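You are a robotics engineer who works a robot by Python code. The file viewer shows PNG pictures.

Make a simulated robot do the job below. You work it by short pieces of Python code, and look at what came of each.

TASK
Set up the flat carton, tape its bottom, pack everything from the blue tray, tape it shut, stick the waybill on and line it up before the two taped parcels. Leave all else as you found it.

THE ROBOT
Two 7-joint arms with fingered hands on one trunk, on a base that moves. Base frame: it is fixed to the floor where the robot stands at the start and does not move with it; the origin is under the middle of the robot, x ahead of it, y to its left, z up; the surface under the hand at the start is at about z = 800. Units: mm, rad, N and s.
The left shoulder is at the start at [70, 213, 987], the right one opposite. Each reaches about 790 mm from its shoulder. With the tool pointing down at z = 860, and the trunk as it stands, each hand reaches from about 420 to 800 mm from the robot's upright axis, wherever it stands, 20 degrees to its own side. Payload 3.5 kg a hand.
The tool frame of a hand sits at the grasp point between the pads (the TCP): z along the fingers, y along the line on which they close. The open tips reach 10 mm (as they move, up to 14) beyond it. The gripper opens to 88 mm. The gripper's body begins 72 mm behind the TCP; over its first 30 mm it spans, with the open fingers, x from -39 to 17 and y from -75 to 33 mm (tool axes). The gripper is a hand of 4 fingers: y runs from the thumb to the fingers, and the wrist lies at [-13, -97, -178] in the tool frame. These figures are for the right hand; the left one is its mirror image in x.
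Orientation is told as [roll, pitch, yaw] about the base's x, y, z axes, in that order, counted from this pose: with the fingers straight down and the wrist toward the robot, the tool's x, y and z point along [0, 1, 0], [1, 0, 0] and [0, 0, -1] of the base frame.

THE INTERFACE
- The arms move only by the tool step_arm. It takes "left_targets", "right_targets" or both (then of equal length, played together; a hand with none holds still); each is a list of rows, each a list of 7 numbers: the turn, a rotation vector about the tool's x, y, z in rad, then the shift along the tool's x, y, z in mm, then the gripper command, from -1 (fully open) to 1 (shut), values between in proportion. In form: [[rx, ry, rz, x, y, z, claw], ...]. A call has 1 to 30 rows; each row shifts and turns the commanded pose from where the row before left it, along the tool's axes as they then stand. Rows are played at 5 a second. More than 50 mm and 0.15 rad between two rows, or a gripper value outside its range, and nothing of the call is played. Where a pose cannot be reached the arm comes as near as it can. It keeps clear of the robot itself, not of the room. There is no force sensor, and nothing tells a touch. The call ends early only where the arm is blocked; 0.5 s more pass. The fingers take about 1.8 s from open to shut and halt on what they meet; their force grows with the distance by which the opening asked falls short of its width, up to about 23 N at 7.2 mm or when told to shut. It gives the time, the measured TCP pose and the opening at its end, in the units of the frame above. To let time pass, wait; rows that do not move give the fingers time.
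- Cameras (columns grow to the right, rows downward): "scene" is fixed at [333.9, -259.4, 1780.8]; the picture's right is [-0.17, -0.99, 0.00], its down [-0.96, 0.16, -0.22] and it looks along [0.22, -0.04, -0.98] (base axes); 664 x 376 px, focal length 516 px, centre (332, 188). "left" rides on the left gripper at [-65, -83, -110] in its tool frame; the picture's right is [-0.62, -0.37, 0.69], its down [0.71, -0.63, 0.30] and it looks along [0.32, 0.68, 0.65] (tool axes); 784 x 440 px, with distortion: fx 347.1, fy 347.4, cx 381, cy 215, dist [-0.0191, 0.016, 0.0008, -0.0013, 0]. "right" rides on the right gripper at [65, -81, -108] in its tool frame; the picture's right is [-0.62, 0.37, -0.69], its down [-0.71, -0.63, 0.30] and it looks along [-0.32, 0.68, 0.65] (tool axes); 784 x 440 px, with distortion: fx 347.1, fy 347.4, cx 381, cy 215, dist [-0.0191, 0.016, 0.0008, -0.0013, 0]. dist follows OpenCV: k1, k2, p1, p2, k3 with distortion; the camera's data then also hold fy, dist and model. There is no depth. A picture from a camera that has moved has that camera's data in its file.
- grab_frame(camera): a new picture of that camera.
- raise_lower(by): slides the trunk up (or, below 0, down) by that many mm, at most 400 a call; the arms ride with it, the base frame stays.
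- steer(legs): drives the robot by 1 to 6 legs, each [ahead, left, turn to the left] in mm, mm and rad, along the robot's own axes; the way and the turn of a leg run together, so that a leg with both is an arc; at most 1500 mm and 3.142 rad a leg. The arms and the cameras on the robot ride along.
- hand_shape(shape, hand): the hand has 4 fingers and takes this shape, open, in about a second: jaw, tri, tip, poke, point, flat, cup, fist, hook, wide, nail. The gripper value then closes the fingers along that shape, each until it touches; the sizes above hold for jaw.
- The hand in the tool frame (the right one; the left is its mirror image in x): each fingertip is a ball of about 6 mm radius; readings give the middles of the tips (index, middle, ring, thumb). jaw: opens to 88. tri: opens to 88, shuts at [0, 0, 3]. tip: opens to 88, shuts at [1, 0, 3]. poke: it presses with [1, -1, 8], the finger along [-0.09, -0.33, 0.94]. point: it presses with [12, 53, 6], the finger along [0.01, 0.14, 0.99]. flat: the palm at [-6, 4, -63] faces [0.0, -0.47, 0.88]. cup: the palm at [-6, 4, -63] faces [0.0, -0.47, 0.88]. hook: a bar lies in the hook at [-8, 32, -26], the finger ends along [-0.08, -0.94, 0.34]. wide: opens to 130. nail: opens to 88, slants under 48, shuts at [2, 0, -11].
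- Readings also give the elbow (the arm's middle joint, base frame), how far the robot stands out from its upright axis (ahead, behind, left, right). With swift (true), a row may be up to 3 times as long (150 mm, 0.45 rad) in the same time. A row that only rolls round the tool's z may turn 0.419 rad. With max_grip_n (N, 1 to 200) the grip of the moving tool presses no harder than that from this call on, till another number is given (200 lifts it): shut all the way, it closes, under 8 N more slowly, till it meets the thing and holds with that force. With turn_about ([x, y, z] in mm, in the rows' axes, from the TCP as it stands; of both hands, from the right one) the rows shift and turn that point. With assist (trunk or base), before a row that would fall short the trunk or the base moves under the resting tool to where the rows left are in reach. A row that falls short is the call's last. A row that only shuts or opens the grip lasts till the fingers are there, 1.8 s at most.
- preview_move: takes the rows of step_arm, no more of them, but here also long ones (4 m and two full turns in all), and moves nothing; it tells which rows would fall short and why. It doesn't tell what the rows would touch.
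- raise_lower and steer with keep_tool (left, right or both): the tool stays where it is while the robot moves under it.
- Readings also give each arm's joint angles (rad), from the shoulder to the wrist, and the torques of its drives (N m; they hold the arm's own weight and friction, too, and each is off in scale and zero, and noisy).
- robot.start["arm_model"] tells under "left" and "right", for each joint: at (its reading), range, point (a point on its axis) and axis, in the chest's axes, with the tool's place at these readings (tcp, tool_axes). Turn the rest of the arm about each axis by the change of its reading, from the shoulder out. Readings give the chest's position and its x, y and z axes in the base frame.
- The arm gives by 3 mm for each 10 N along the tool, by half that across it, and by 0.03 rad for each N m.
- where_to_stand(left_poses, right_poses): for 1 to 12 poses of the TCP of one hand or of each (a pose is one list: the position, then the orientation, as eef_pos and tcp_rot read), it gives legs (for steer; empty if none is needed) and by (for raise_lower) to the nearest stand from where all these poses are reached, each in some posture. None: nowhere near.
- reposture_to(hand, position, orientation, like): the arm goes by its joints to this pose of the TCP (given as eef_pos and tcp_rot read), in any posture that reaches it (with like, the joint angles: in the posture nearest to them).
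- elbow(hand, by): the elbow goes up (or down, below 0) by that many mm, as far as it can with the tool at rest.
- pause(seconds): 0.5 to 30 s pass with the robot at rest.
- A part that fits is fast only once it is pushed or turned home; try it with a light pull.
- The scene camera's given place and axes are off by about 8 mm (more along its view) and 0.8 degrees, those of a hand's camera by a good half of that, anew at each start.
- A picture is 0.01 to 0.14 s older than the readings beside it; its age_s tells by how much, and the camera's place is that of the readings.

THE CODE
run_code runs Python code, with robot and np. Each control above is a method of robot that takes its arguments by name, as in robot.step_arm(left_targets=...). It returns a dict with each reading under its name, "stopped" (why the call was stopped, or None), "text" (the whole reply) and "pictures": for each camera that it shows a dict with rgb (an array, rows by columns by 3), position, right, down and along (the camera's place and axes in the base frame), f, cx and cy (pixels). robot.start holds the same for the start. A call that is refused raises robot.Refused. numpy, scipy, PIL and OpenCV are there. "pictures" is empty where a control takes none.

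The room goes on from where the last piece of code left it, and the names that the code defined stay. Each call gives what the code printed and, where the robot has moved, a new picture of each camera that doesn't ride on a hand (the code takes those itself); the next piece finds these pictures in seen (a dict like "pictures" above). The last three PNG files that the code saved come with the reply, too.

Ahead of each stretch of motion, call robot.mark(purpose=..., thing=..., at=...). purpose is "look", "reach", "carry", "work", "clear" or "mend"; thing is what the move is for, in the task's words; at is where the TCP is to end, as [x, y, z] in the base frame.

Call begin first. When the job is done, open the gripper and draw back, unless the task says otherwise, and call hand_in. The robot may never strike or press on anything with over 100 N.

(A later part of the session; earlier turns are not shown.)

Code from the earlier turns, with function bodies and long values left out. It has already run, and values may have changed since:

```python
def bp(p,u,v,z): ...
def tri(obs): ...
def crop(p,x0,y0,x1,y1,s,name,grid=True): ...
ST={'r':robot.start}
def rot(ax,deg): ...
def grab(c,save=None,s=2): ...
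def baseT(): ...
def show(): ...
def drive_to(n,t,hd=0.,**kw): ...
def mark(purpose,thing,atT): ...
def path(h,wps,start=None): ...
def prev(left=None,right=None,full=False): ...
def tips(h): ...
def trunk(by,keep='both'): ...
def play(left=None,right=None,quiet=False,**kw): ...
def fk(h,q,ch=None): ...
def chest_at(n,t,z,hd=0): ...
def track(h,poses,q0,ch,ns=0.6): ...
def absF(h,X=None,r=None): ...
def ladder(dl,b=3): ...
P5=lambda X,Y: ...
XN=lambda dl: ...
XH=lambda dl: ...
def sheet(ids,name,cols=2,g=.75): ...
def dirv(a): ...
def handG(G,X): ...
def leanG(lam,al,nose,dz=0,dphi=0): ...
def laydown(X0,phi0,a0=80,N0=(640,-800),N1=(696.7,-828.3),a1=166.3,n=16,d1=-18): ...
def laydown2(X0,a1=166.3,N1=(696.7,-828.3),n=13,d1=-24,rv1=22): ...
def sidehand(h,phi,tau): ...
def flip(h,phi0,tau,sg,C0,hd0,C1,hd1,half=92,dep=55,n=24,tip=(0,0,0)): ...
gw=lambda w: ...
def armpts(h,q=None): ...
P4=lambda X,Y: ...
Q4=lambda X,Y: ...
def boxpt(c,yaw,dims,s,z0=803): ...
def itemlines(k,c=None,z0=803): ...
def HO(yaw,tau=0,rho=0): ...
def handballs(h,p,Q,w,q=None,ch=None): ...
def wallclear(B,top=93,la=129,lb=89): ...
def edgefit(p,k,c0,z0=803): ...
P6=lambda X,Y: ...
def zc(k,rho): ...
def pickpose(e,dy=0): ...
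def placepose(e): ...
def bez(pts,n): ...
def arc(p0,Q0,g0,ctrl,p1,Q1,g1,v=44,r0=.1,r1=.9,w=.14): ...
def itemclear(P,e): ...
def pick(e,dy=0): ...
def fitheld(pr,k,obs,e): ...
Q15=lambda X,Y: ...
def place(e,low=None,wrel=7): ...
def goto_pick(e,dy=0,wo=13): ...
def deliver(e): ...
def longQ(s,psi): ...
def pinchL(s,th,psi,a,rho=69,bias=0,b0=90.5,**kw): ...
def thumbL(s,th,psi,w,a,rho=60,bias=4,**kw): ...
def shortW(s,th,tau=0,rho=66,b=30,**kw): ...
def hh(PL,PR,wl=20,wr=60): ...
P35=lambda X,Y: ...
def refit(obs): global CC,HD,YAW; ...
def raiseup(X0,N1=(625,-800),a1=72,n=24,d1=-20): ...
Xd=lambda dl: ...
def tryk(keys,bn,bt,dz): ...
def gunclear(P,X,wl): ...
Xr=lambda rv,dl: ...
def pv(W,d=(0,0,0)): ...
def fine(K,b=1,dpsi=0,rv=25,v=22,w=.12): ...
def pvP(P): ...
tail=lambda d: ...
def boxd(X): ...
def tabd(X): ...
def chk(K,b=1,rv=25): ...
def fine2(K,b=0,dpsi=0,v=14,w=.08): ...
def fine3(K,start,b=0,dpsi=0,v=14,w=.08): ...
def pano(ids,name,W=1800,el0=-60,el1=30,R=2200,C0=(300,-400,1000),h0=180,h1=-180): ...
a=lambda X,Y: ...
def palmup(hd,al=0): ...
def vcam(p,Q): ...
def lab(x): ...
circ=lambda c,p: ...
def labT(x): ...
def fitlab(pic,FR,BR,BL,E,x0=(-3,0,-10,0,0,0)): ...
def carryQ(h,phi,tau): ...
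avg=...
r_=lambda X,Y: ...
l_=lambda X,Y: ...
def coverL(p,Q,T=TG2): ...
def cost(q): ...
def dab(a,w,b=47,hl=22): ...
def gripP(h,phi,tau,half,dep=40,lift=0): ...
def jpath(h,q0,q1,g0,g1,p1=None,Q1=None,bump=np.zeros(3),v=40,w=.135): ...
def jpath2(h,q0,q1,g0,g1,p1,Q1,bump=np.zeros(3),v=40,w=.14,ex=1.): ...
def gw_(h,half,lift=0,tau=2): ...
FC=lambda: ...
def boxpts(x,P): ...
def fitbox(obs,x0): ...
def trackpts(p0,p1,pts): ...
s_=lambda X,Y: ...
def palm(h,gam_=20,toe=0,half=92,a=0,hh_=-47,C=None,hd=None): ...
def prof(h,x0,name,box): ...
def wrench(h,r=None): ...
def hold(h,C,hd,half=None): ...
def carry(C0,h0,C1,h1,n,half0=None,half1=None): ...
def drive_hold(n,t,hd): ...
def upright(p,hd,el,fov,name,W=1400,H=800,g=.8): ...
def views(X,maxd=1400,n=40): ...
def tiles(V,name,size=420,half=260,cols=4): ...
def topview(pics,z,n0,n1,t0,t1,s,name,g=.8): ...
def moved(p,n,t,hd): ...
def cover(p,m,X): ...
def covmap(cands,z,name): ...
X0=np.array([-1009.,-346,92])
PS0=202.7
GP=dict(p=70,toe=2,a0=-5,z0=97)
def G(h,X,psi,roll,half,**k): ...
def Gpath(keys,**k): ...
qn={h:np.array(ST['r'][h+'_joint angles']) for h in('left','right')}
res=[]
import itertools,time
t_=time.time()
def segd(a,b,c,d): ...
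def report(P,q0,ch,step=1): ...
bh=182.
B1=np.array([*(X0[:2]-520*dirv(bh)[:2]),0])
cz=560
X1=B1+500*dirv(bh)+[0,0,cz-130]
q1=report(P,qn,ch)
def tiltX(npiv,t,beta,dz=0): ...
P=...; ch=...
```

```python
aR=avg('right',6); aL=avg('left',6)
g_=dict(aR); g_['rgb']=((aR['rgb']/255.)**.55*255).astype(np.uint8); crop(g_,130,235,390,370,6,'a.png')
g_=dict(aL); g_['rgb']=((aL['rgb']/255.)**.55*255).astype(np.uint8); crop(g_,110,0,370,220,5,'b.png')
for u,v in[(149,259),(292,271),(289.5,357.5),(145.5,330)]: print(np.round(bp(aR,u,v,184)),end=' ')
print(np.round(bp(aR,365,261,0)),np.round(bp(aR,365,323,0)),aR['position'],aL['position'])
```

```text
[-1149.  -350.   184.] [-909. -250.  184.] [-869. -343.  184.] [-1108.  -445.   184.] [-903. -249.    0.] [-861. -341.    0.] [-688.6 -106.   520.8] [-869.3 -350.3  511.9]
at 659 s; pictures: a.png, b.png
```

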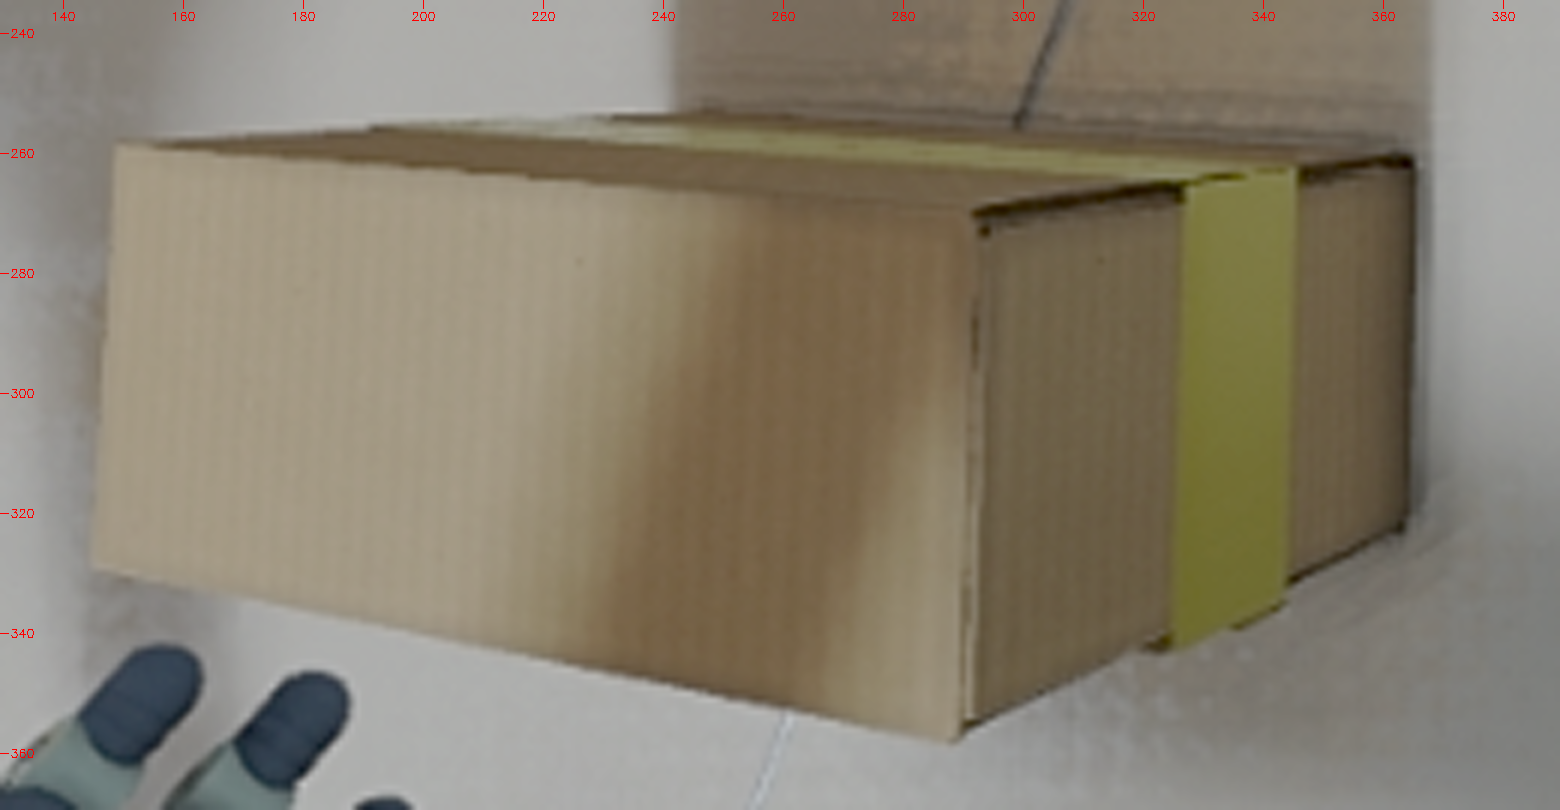

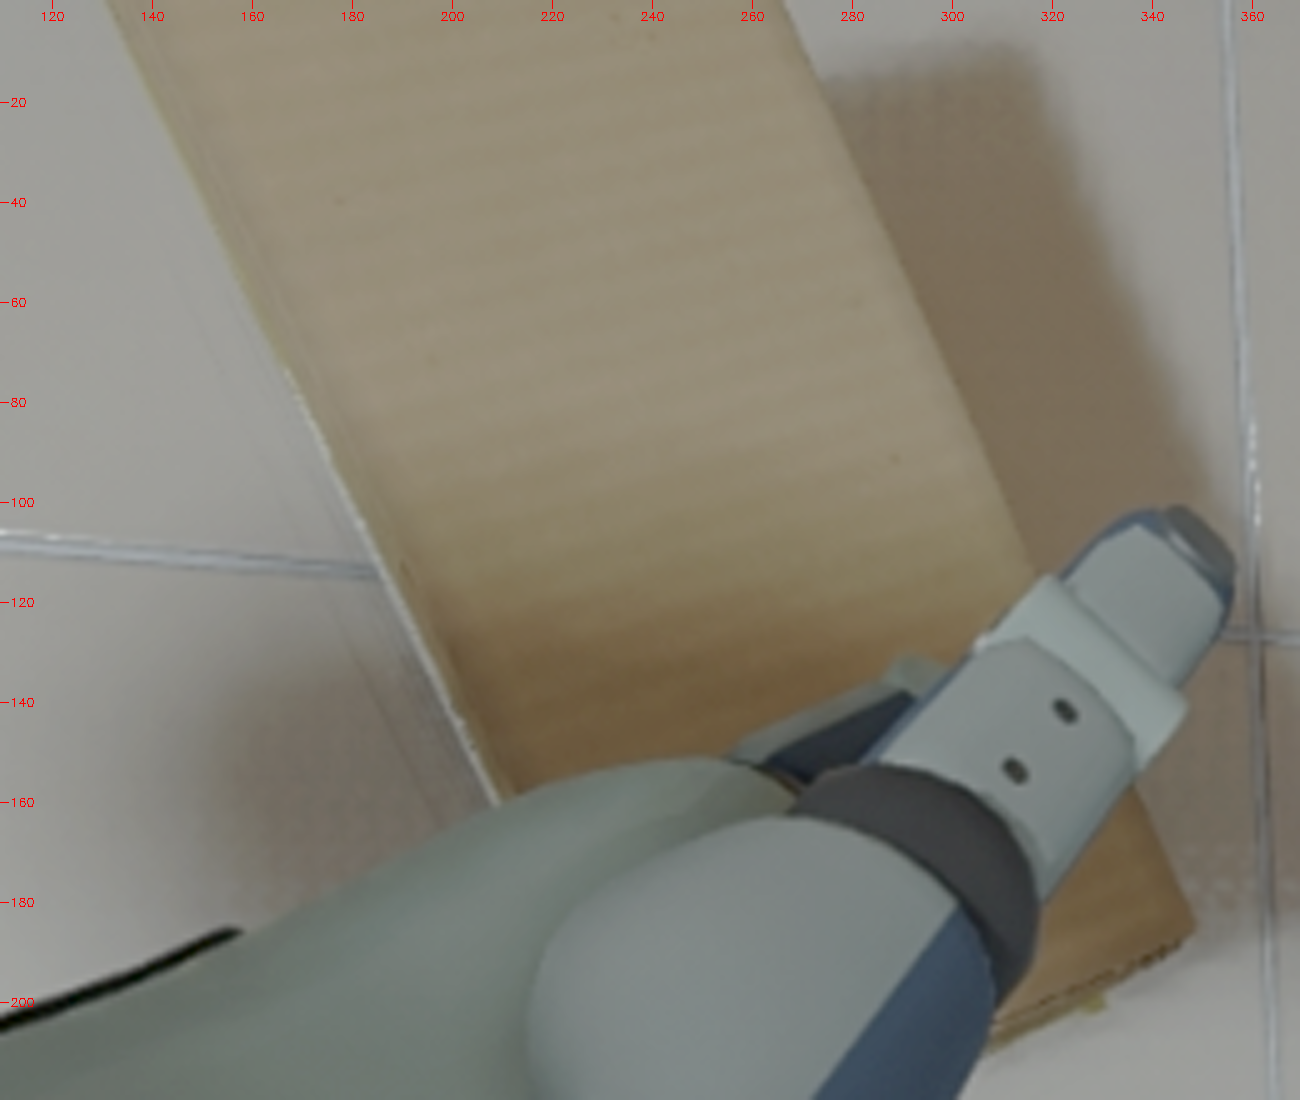

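```python
X0=np.array([-1008.5,-347,92]); PS0=202.8
qn={h:np.array(ST['r'][h+'_joint angles']) for h in('left','right')}
for bh,ah in[(195,510),(205,510)]:
    B1=np.array([*(X0[:2]-ah*dirv(bh)[:2]),0]); print(bh,B1); cz=600; ch=chest_at(B1[0],B1[1],cz,bh)
    X1=B1+480*dirv(bh)+[0,0,cz-110]
    P=Gpath([(X0+[0,0,200],PS0,0,110,0),(X0,PS0,0,52,2),(X0+[0,0,60],PS0,0,52,1),(X1,bh-82,-90,52,8)]); q1=report(P,qn,ch)
```

```text
195 [-515.9 -215.     0. ]
left err 0.2 margin 0.18 (9, 2)
right err 0.0 margin 0.39 (10, 2)
0 Lelb [-716. -634.  482.] Lwr [-911. -471.  383.] Relb [-914.   24.  509.] Rwr [-1029.  -191.   383.] forearms 303 [1.1 0.6 1.7 1.6 0.9 0.3 0.8] [ 1.2  0.5  1.5  1.4  0.9 -0.   0.6]
1 Lelb [-727. -581.  435.] Lwr [-922. -444.  283.] Relb [-896.  -32.  456.] Rwr [-1017.  -218.   283.] forearms 245 [0.9 0.4 1.6 1.2 0.7 0.2 0.6] [ 1.1  0.3  1.5  1.   0.7 -0.1  0.4]
2 Lelb [-728. -604.  459.] Lwr [-922. -444.  343.] Relb [-909.   -6.  484.] Rwr [-1017.  -218.   343.] forearms 245 [1.  0.5 1.7 1.4 0.8 0.3 0.8] [ 1.2  0.4  1.5  1.2  0.8 -0.   0.5]
3 Lelb [-769. -583.  512.] Lwr [-947. -419.  405.] Relb [-893.   52.  474.] Rwr [-995. -183.  357.] forearms 245 [1.3 0.4 1.6 1.4 1.1 0.2 0.8] [1.1 0.6 1.7 1.5 0.7 0.1 0.7]
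4 Lelb [-801. -550.  584.] Lwr [-959. -385.  460.] Relb [-867.   97.  461.] Rwr [-961. -159.  366.] forearms 245 [1.5 0.2 1.3 1.4 1.2 0.1 0.9] [0.9 0.7 1.8 1.7 0.5 0.2 0.8]
5 Lelb [-810. -504.  658.] Lwr [-956. -348.  506.] Relb [-838.  125.  445.] Rwr [-917. -148.  369.] forearms 245 [ 1.8  0.1  1.1  1.5  1.1 -0.1  0.9] [0.8 0.8 1.8 1.9 0.2 0.3 0.8]
6 Lelb [-799. -459.  714.] Lwr [-937. -314.  543.] Relb [-811.  130.  419.] Rwr [-872. -154.  369.] forearms 245 [ 2.  -0.1  1.   1.6  1.1 -0.1  0.9] [ 0.6  0.8  1.8  2.1 -0.2  0.4  0.7]
7 Lelb [-779. -428.  755.] Lwr [-906. -290.  571.] Relb [-781.  105.  378.] Rwr [-831. -176.  367.] forearms 245 [ 2.2 -0.2  1.   1.7  1.1 -0.1  0.8] [ 0.4  0.7  1.8  2.1 -0.6  0.4  0.4]
8 Lelb [-753. -409.  789.] Lwr [-866. -278.  592.] Relb [-751.   54.  339.] Rwr [-800. -212.  365.] forearms 245 [ 2.4 -0.2  1.   1.9  1.1  0.   0.8] [ 0.3  0.5  1.8  2.1 -1.   0.3  0.1]
9 Lelb [-724. -400.  817.] Lwr [-825. -283.  605.] Relb [-708.   -7.  313.] Rwr [-785. -256.  365.] forearms 245 [ 2.5 -0.2  1.   2.1  1.1  0.2  0.8] [ 0.2  0.2  1.9  2.  -1.1  0.1 -0.1]
10 Lelb [-703. -404.  836.] Lwr [-788. -303.  613.] Relb [-678.  -68.  310.] Rwr [-788. -303.  367.] forearms 245 [ 2.6 -0.2  1.   2.3  1.2  0.4  0.8] [ 0.1 -0.   2.   1.8 -1.1 -0.2 -0.2]
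10 Lelb [-703. -404.  836.] Lwr [-788. -303.  613.] Relb [-678.  -68.  310.] Rwr [-788. -303.  367.] forearms 245 [ 2.6 -0.2  1.   2.3  1.2  0.4  0.8] [ 0.1 -0.   2.   1.8 -1.1 -0.2 -0.2]
205 [-546.3 -131.5    0. ]
left err 0.1 margin 0.20 (9, 2)
right err 0.0 margin 0.39 (10, 2)
0 Lelb [-683. -573.  490.] Lwr [-911. -471.  383.] Relb [-977.   53.  502.] Rwr [-1029.  -191.   383.] forearms 303 [1.1 0.5 1.7 1.4 0.9 0.1 0.6] [1.2 0.6 1.6 1.5 0.9 0.1 0.8]
1 Lelb [-705. -521.  442.] Lwr [-922. -444.  283.] Relb [-951.    2.  450.] Rwr [-1017.  -218.   283.] forearms 245 [1.  0.3 1.6 1.1 0.7 0.1 0.5] [1.  0.4 1.5 1.1 0.7 0.1 0.6]
2 Lelb [-699. -546.  467.] Lwr [-922. -444.  343.] Relb [-967.   21.  478.] Rwr [-1017.  -218.   343.] forearms 245 [1.1 0.4 1.7 1.3 0.9 0.1 0.6] [1.1 0.5 1.5 1.4 0.8 0.1 0.7]
3 Lelb [-737. -535.  518.] Lwr [-946. -417.  405.] Relb [-960.   76.  469.] Rwr [-999. -183.  357.] forearms 245 [1.3 0.3 1.6 1.3 1.1 0.1 0.6] [1.  0.6 1.7 1.6 0.6 0.2 0.9]
4 Lelb [-769. -511.  585.] Lwr [-958. -382.  460.] Relb [-943.  119.  458.] Rwr [-969. -156.  366.] forearms 245 [1.5 0.2 1.3 1.4 1.2 0.  0.7] [0.9 0.8 1.7 1.8 0.4 0.3 0.9]
5 Lelb [-784. -472.  656.] Lwr [-956. -344.  506.] Relb [-922.  145.  442.] Rwr [-931. -141.  369.] forearms 245 [ 1.8  0.1  1.1  1.5  1.1 -0.1  0.8] [0.7 0.8 1.8 2.  0.1 0.4 0.9]
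6 Lelb [-781. -430.  713.] Lwr [-941. -307.  543.] Relb [-896.  148.  413.] Rwr [-890. -141.  369.] forearms 245 [ 2.  -0.1  1.   1.6  1.1 -0.1  0.8] [ 0.6  0.8  1.8  2.1 -0.3  0.5  0.6]
7 Lelb [-767. -397.  755.] Lwr [-913. -278.  571.] Relb [-864.  123.  372.] Rwr [-851. -156.  367.] forearms 245 [ 2.2 -0.1  1.   1.7  1.1 -0.1  0.8] [ 0.4  0.6  1.7  2.1 -0.8  0.5  0.3]
8 Lelb [-745. -372.  790.] Lwr [-877. -260.  592.] Relb [-824.   81.  336.] Rwr [-820. -185.  365.] forearms 245 [ 2.3 -0.2  1.   1.9  1.1  0.   0.8] [ 0.3  0.4  1.8  2.1 -1.   0.3  0. ]
9 Lelb [-719. -355.  818.] Lwr [-837. -255.  605.] Relb [-767.   35.  312.] Rwr [-802. -223.  365.] forearms 245 [ 2.5 -0.2  1.   2.1  1.1  0.2  0.8] [ 0.2  0.2  1.9  2.  -1.1  0.1 -0.2]
10 Lelb [-698. -350.  836.] Lwr [-799. -266.  613.] Relb [-731.  -15.  310.] Rwr [-799. -266.  367.] forearms 245 [ 2.6 -0.2  1.   2.3  1.2  0.4  0.8] [ 0.1 -0.   2.   1.8 -1.1 -0.2 -0.2]
10 Lelb [-698. -350.  836.] Lwr [-799. -266.  613.] Relb [-731.  -15.  310.] Rwr [-799. -266.  367.] forearms 245 [ 2.6 -0.2  1.   2.3  1.2  0.4  0.8] [ 0.1 -0.   2.   1.8 -1.1 -0.2 -0.2]
at 659 s; pictures: none, as the robot has not moved
```

```python
bh=198.; B1=np.array([*(X0[:2]-510*dirv(bh)[:2]),0]); print(B1)
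n0,t0,a0=baseT(); print(np.degrees(a0))
r=drive_to(B1[0],B1[1],np.radians(bh)); print(r['stopped'],[l for l in r['text'].split('\n') if l.split(':')[0] not in robot.start]); show()
pR=grab('right','r.png'); pL=grab('left','l.png')
```

```text
[-523.5 -189.4    0. ]
145.29260226732035
None []
left [-973.4 -427.3  375.8] rpy [ -59.    47.7 -123.2] w 0.0 flat elb [-634.  -689.   539.6]  err [0. 0. 0.] [0. 0. 0.]
right [-1023.6  -266.8   376.6] rpy [ 59.1  47.6 158.6] w 80.5 flat elb [-904.4  146.3  558.4]  err [0. 0. 0.] [0. 0. 0.]
t 661.5 base [-528.101, -193.989, 3.451] chest z 597.7 stopped None
at 662 s; pictures: scene, r.png, l.png
```

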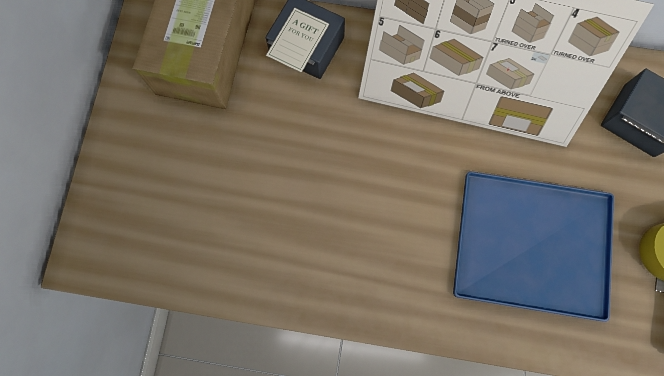

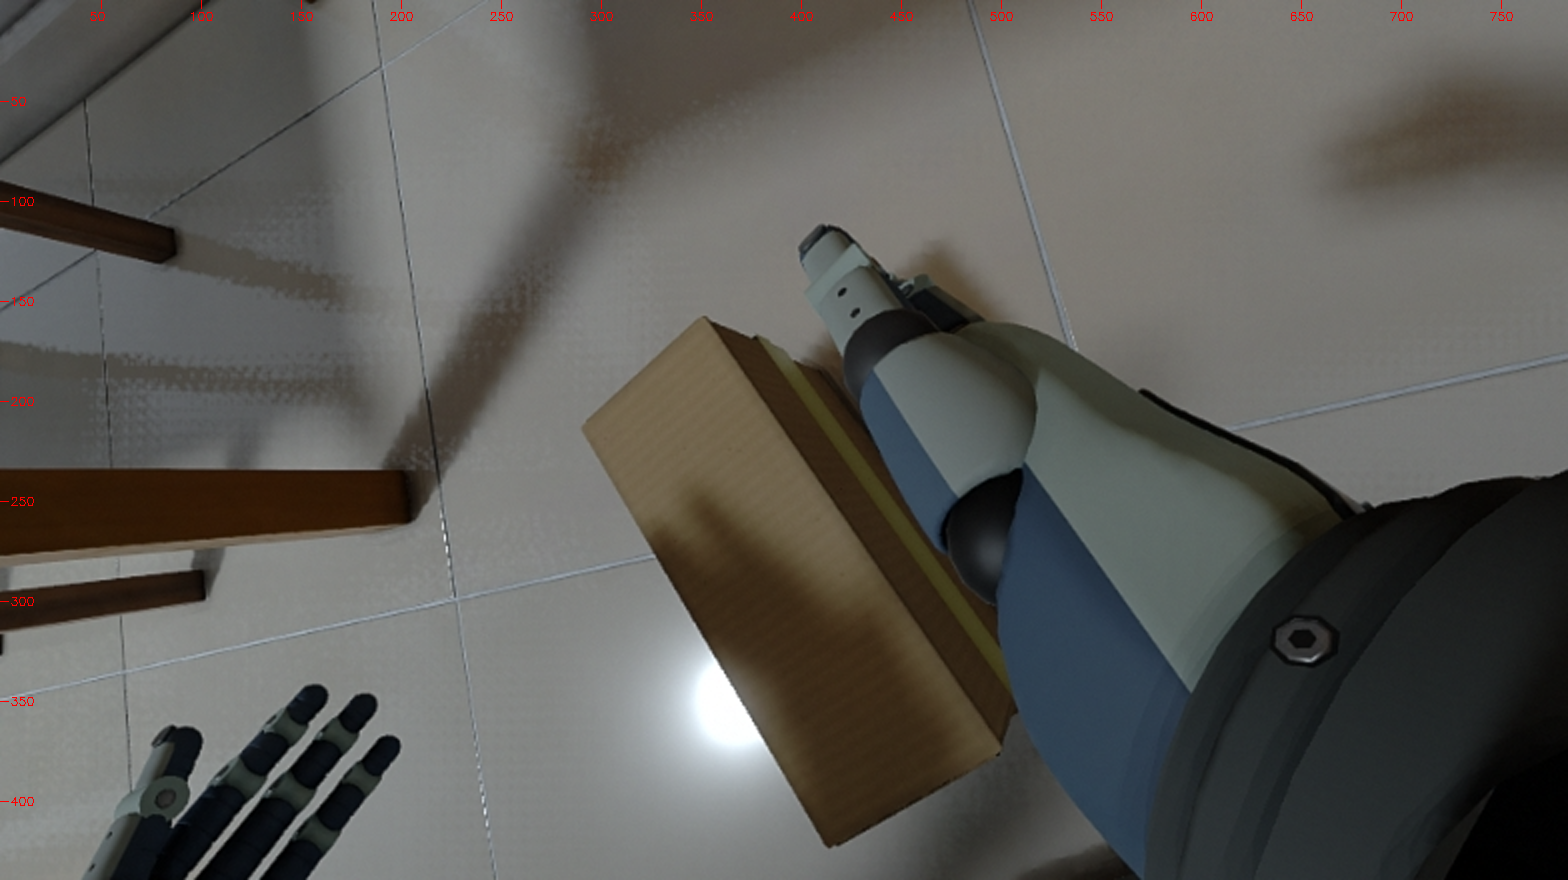

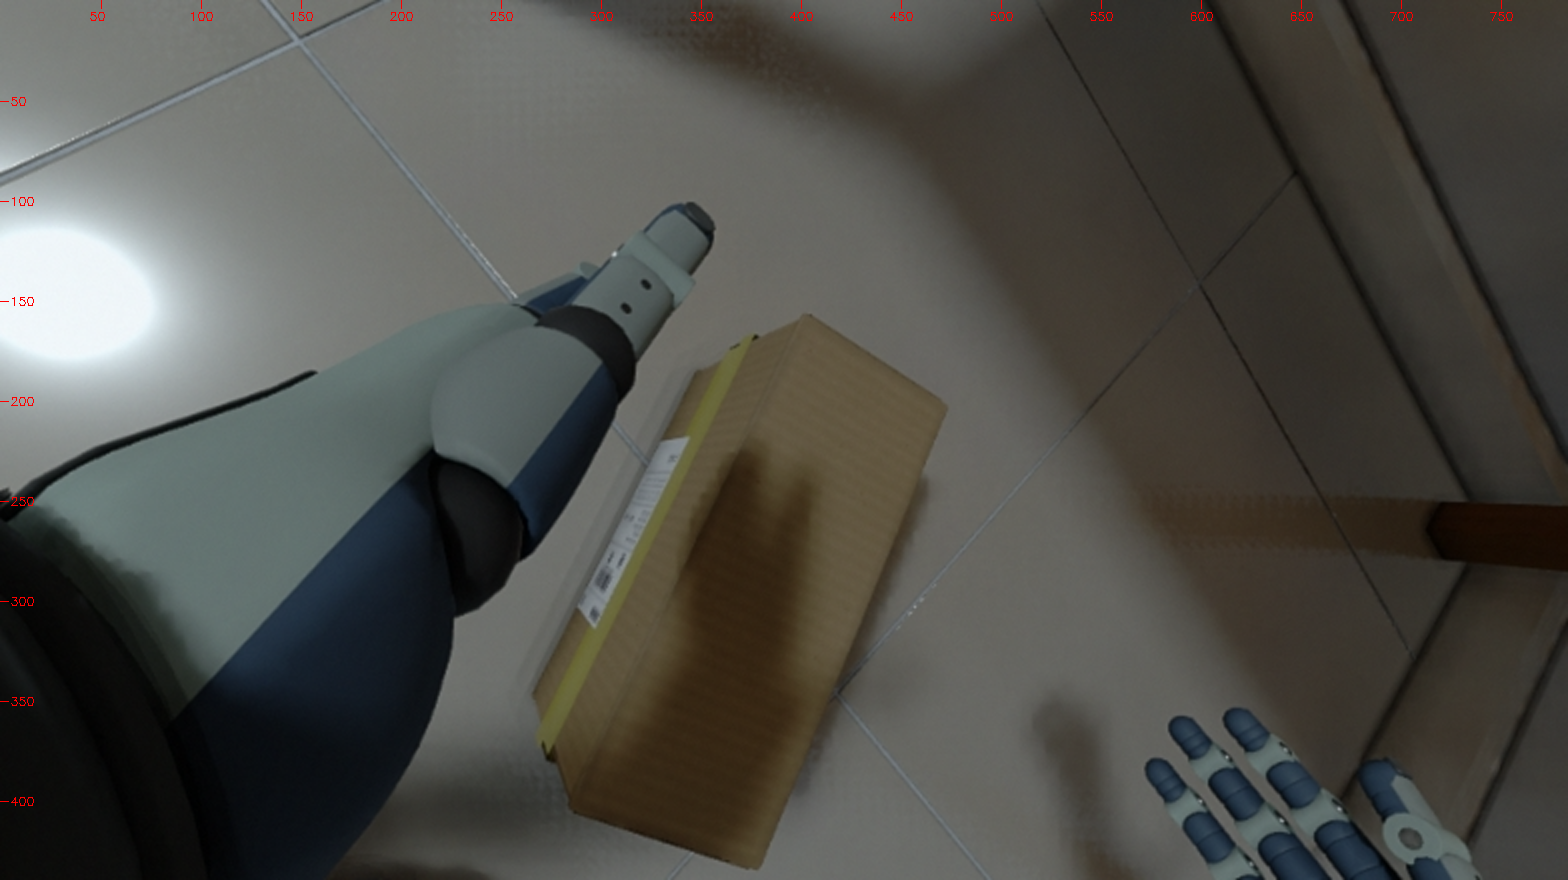

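```python
aR=avg('right',4); aL=avg('left',4)
cs=[tri([(aR,*a),(aL,*b)]) for a,b in[((352,158),(473.5,203)),((291.5,214),(403,157)),((416,423),(285,404)),((500,376),(380,434))]]
for c in cs: print(c)
Pc=np.array([c[0] for c in cs]); ctr=Pc.mean(0); u=(Pc[0]+Pc[1]-Pc[2]-Pc[3])/2; print(ctr,np.degrees(np.arctan2(u[1],u[0]))%360,np.linalg.norm(u),np.linalg.norm(Pc[0]-Pc[1]),np.linalg.norm(Pc[2]-Pc[3]))
X0=np.array([ctr[0],ctr[1],92.]); PS0=np.degrees(np.arctan2(u[1],u[0]))%360
PP={h:path(h,[dict(p=G(h,X0+[0,0,130],PS0,0,100)[0],R=G(h,X0,PS0,0,100)[1],v=35,w=.1),dict(p=G(h,X0+[0,0,30],PS0,0,82)[0],v=35),dict(p=G(h,X0,PS0,0,72)[0],v=18)]) for h in('left','right')}
print([len(v) for v in PP.values()]); r=prev(PP['left'],PP['right'])
g_=dict(aL); g_['rgb']=((aL['rgb']/255.)**.6*255).astype(np.uint8); crop(g_,250,140,490,440,4,'a.png')
g_=dict(aR); g_['rgb']=((aR['rgb']/255.)**.5*255).astype(np.uint8); crop(g_,280,140,520,440,4,'b.png')
```

```text
(array([-1150.6,  -349.6,   187.3]), [2.0261545301849573, 2.026154530184684])
(array([-1111.4,  -442.1,   187.1]), [2.4576317554567133, 2.4576317554566462])
(array([-872.4, -341. ,  185.5]), [1.5714444697351444, 1.5714444697351007])
(array([-912.4, -250.1,  191.1]), [2.404635904010336, 2.40463590401055])
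[-1011.7  -345.7   187.8] 202.7880494943617 258.81694802944344 100.50658159271904 99.4477730904164
[10, 10]
every row is in reach
left fingertips at the last pose, as now bent (base frame): [[-1085.0, -77.0, 61.0], [-1068.0, -75.0, 49.0], [-1048.0, -74.0, 53.0], [-1103.0, -81.0, 103.0]]
right fingertips at the last pose, as now bent (base frame): [[-1096.0, 82.0, 62.0], [-1079.0, 82.0, 50.0], [-1060.0, 84.0, 54.0], [-1113.0, 83.0, 104.0]]
at 662 s; pictures: scene, a.png, b.png
```

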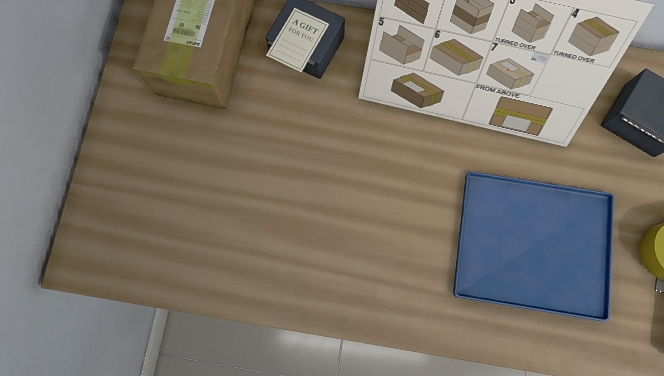

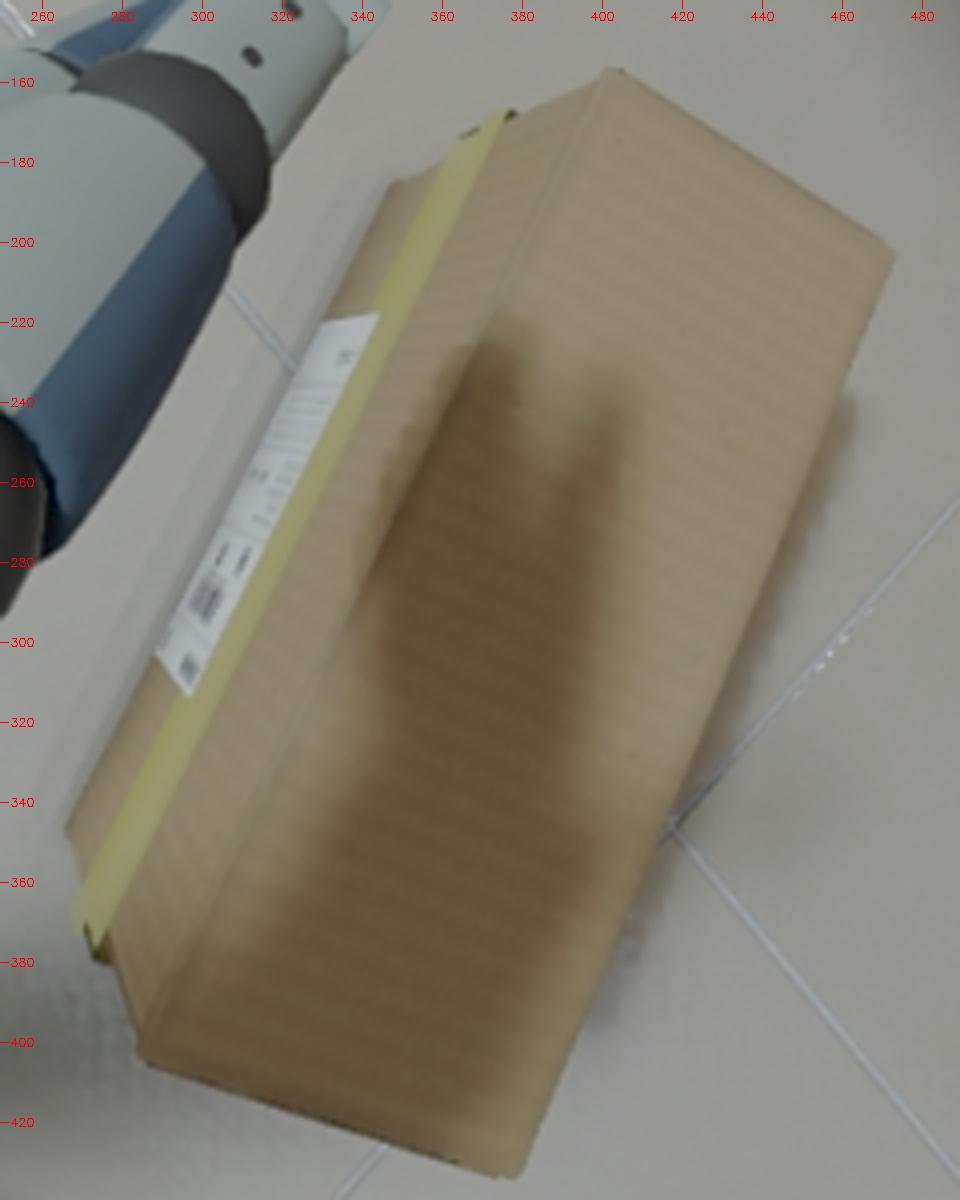

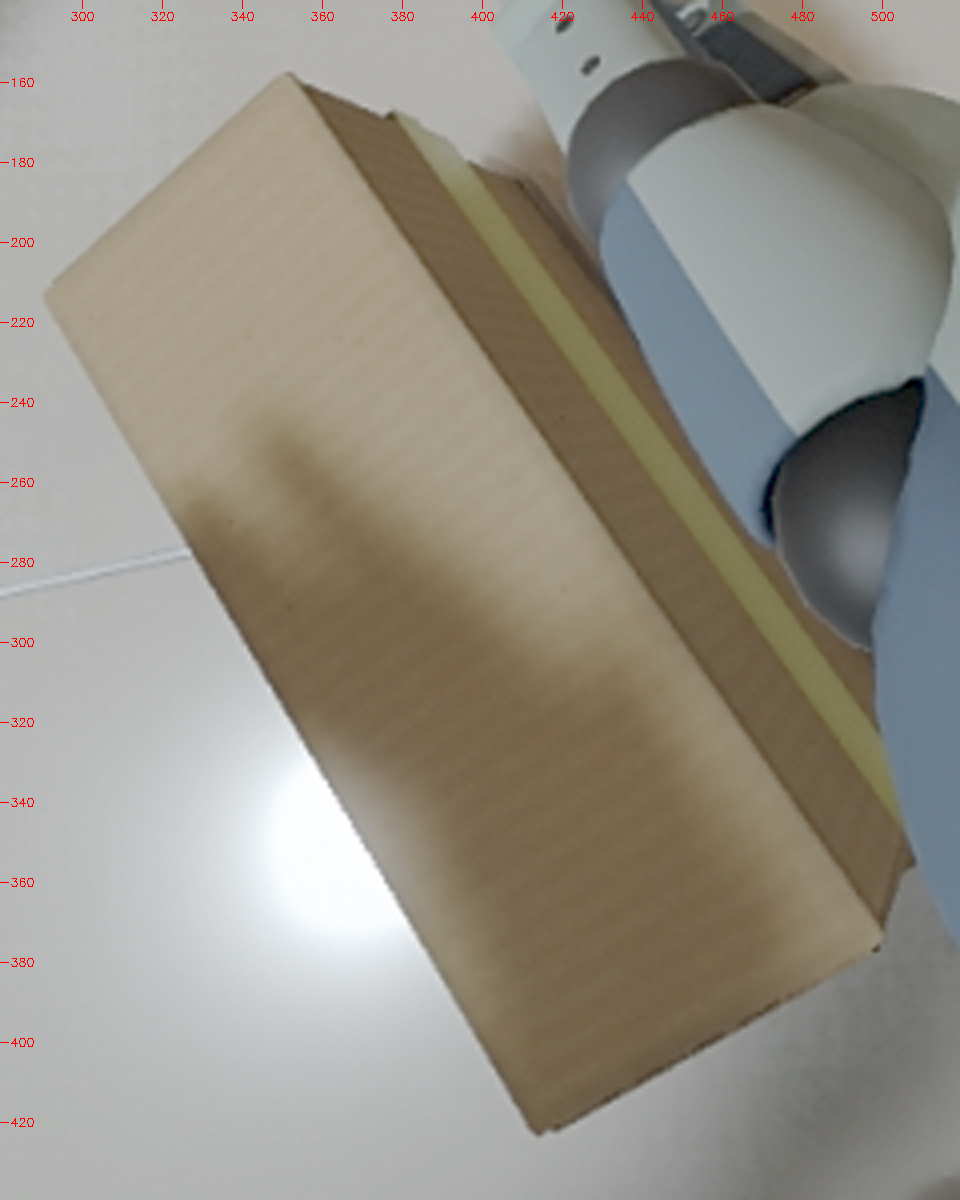

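```python
PP={h:PP[h]+path(h,[dict(p=G(h,X0,PS0,0,58)[0],n=2)],start=PP[h][-1]) for h in PP}
mark('mend','the fallen carton',PP['right'][-1][0]); play(PP['left'],PP['right'])
def inG(Pt,X=None,psi=None,roll=0):
    R_=rot('z',PS0 if psi is None else psi)@rot('x',-roll); return ((np.atleast_2d(Pt)-(X0 if X is None else X))@R_).round(1)
for h in('left','right'): print(h,inG(tips(h)).tolist(),absF(h).round(1),wrench(h).round(2))
pR=grab('right','r.png'); pL=grab('left','l.png')
```

```text
left [-1005.7  -355.8   121.6] rpy [-21.7  62.2 -86.5] w 0.0 flat elb [-720.  -576.   435.8]  err [ 0.8 -0.1 -0.7] [-0.  -0.1  0.1]
right [-1015.4  -335.6   123.4] rpy [ 21.5  62.2 131.9] w 80.5 flat elb [-916.7  -11.6  456.2]  err [-0.1 -0.5  1.1] [ 0.2 -0.1 -0.1]
t 664.8 base [-528.007, -193.956, 3.451] chest z 597.2 stopped None
left [[19.6, 66.5, -31.1], [2.0, 64.3, -44.3], [-18.1, 64.8, -38.7], [36.8, 68.5, 10.7]] [ 1.  -1.2  1.6] [ 1.6 -1.1  1.8 -0.1  0.2  0. ]
right [[20.1, -65.1, -29.3], [3.2, -64.3, -42.3], [-16.5, -64.5, -37.1], [37.6, -68.3, 12.0]] [0.5 0.6 0.8] [-3.  -2.3 -0.8  0.6 -0.9  0.6]
at 665 s; pictures: scene, r.png, l.png
```

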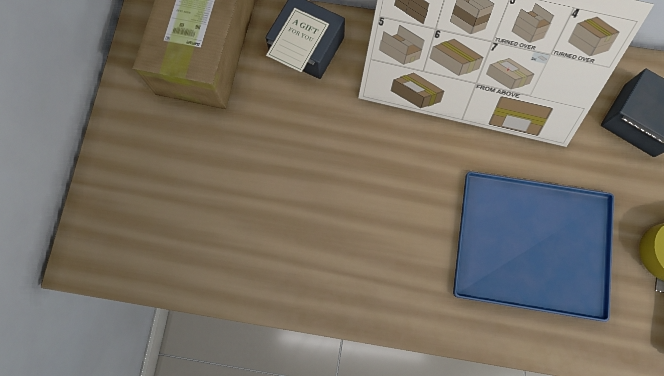

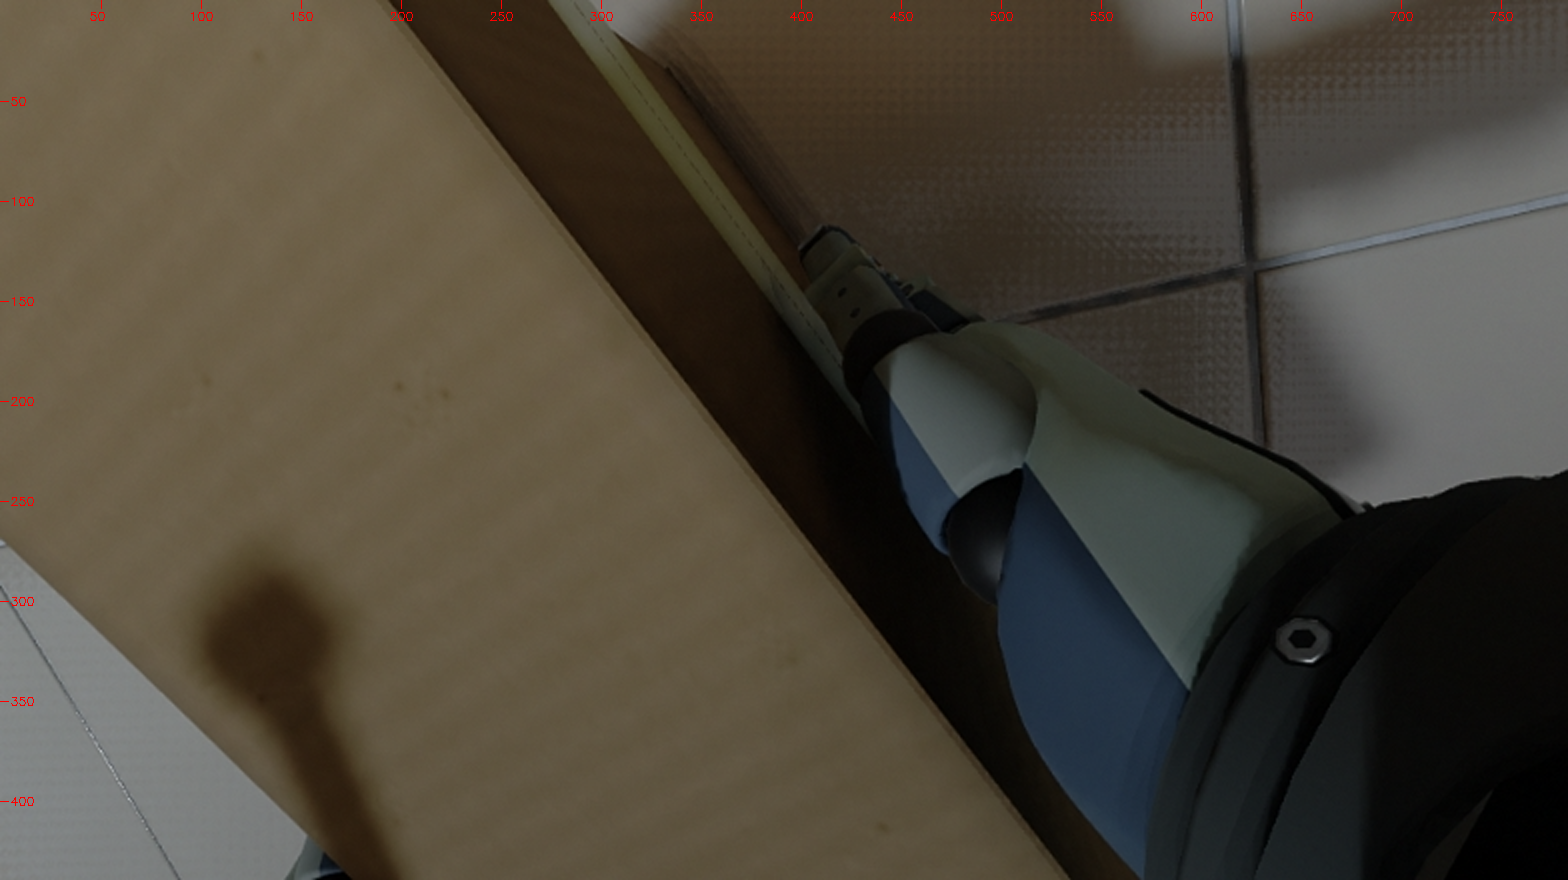

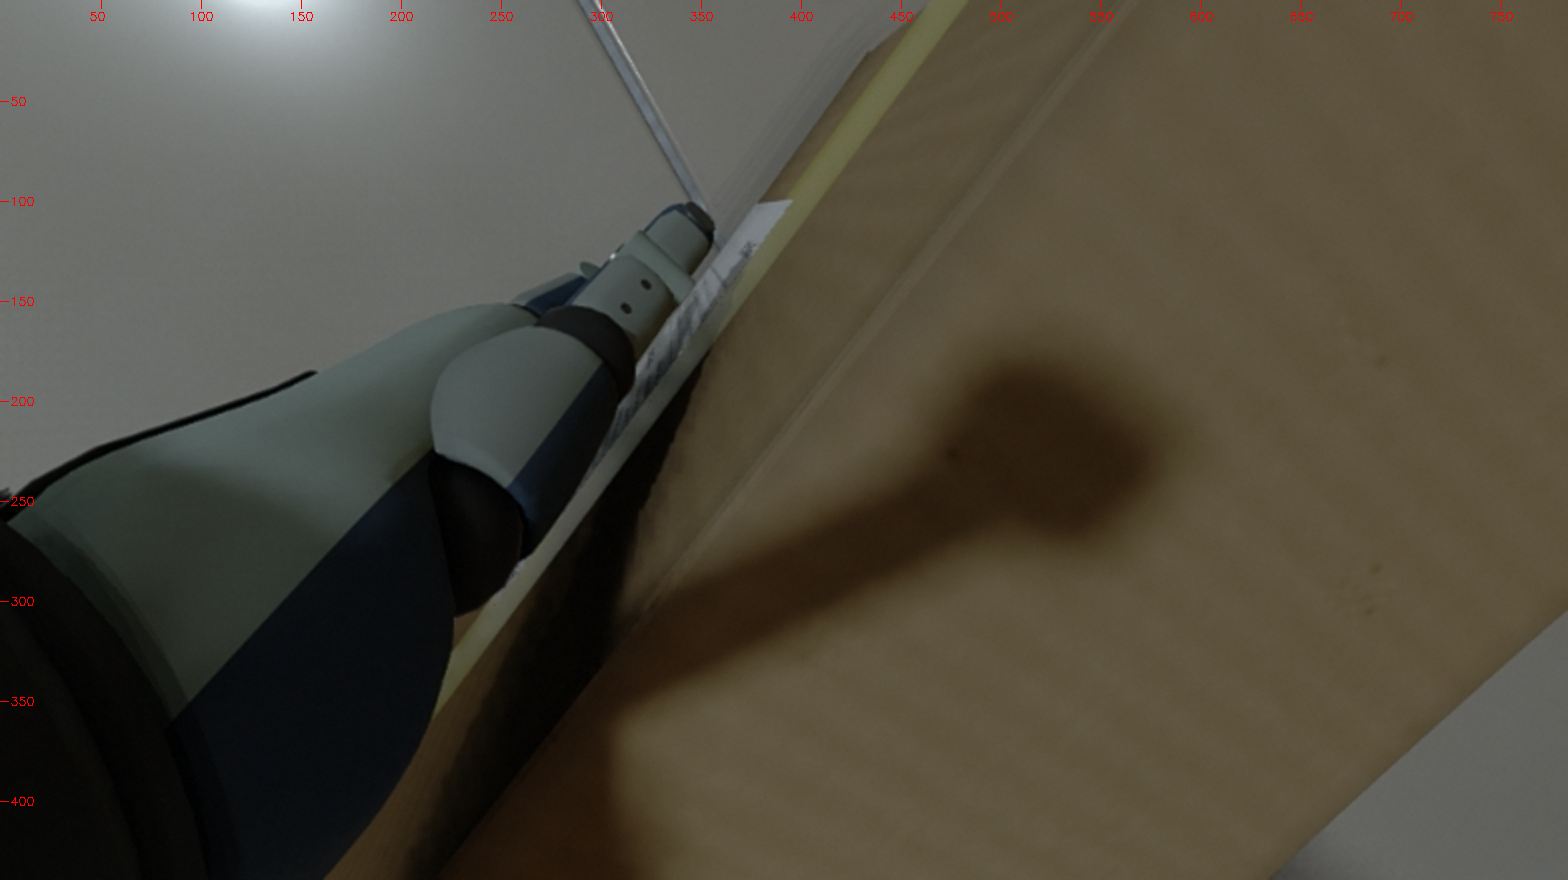

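```python
PP=Gpath([(X0,PS0,0,58,0),(X0,PS0,0,43,4),(X0,PS0,0,43,1)]); r=prev(PP['left'],PP['right'])
if 'every row is in reach' in r['text']:
    play(PP['left'],PP['right'])
    for h in('left','right'): print(h,inG(tips(h)).tolist(),(absF(h)@rot('z',PS0)).round(1),wrench(h).round(2))
    pR=grab('right','r.png'); pL=grab('left','l.png')
```

```text
every row is in reach
left fingertips at the last pose, as now bent (base frame): [[-1087.0, -48.0, 61.0], [-1070.0, -46.0, 48.0], [-1049.0, -45.0, 53.0], [-1104.0, -52.0, 103.0]]
right fingertips at the last pose, as now bent (base frame): [[-1094.0, 53.0, 62.0], [-1077.0, 53.0, 49.0], [-1058.0, 55.0, 54.0], [-1111.0, 54.0, 103.0]]
left [-1009.9  -345.5   120.7] rpy [-21.1  61.5 -85.7] w 80.7 flat elb [-732.5 -565.8  439. ]  err [ 2.4 -3.6 -1.6] [-0.8 -0.4  0.4]
right [-1014.6  -345.    122.6] rpy [ 20.7  61.7 131.1] w 0.0 flat elb [-916.1  -22.   453.7]  err [-5.1  3.9  0.3] [ 0.8  0.  -0.3]
t 666.3 base [-528.007, -193.956, 3.451] chest z 597.2 stopped None
left [[18.8, 56.0, -31.0], [1.5, 57.2, -44.2], [-17.4, 57.2, -39.1], [35.7, 58.5, 9.9]] [-0.6 -6.5  1.9] [1.6 5.6 2.7 0.1 1.  0.3]
right [[21.4, -57.2, -30.0], [5.7, -56.9, -42.8], [-15.0, -57.2, -36.8], [40.2, -59.6, 11.8]] [-2.3  8.8  1.1] [ 4.6 -7.7  0.4 -0.  -0.3  0.1]
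at 666 s; pictures: scene, r.png, l.png
```

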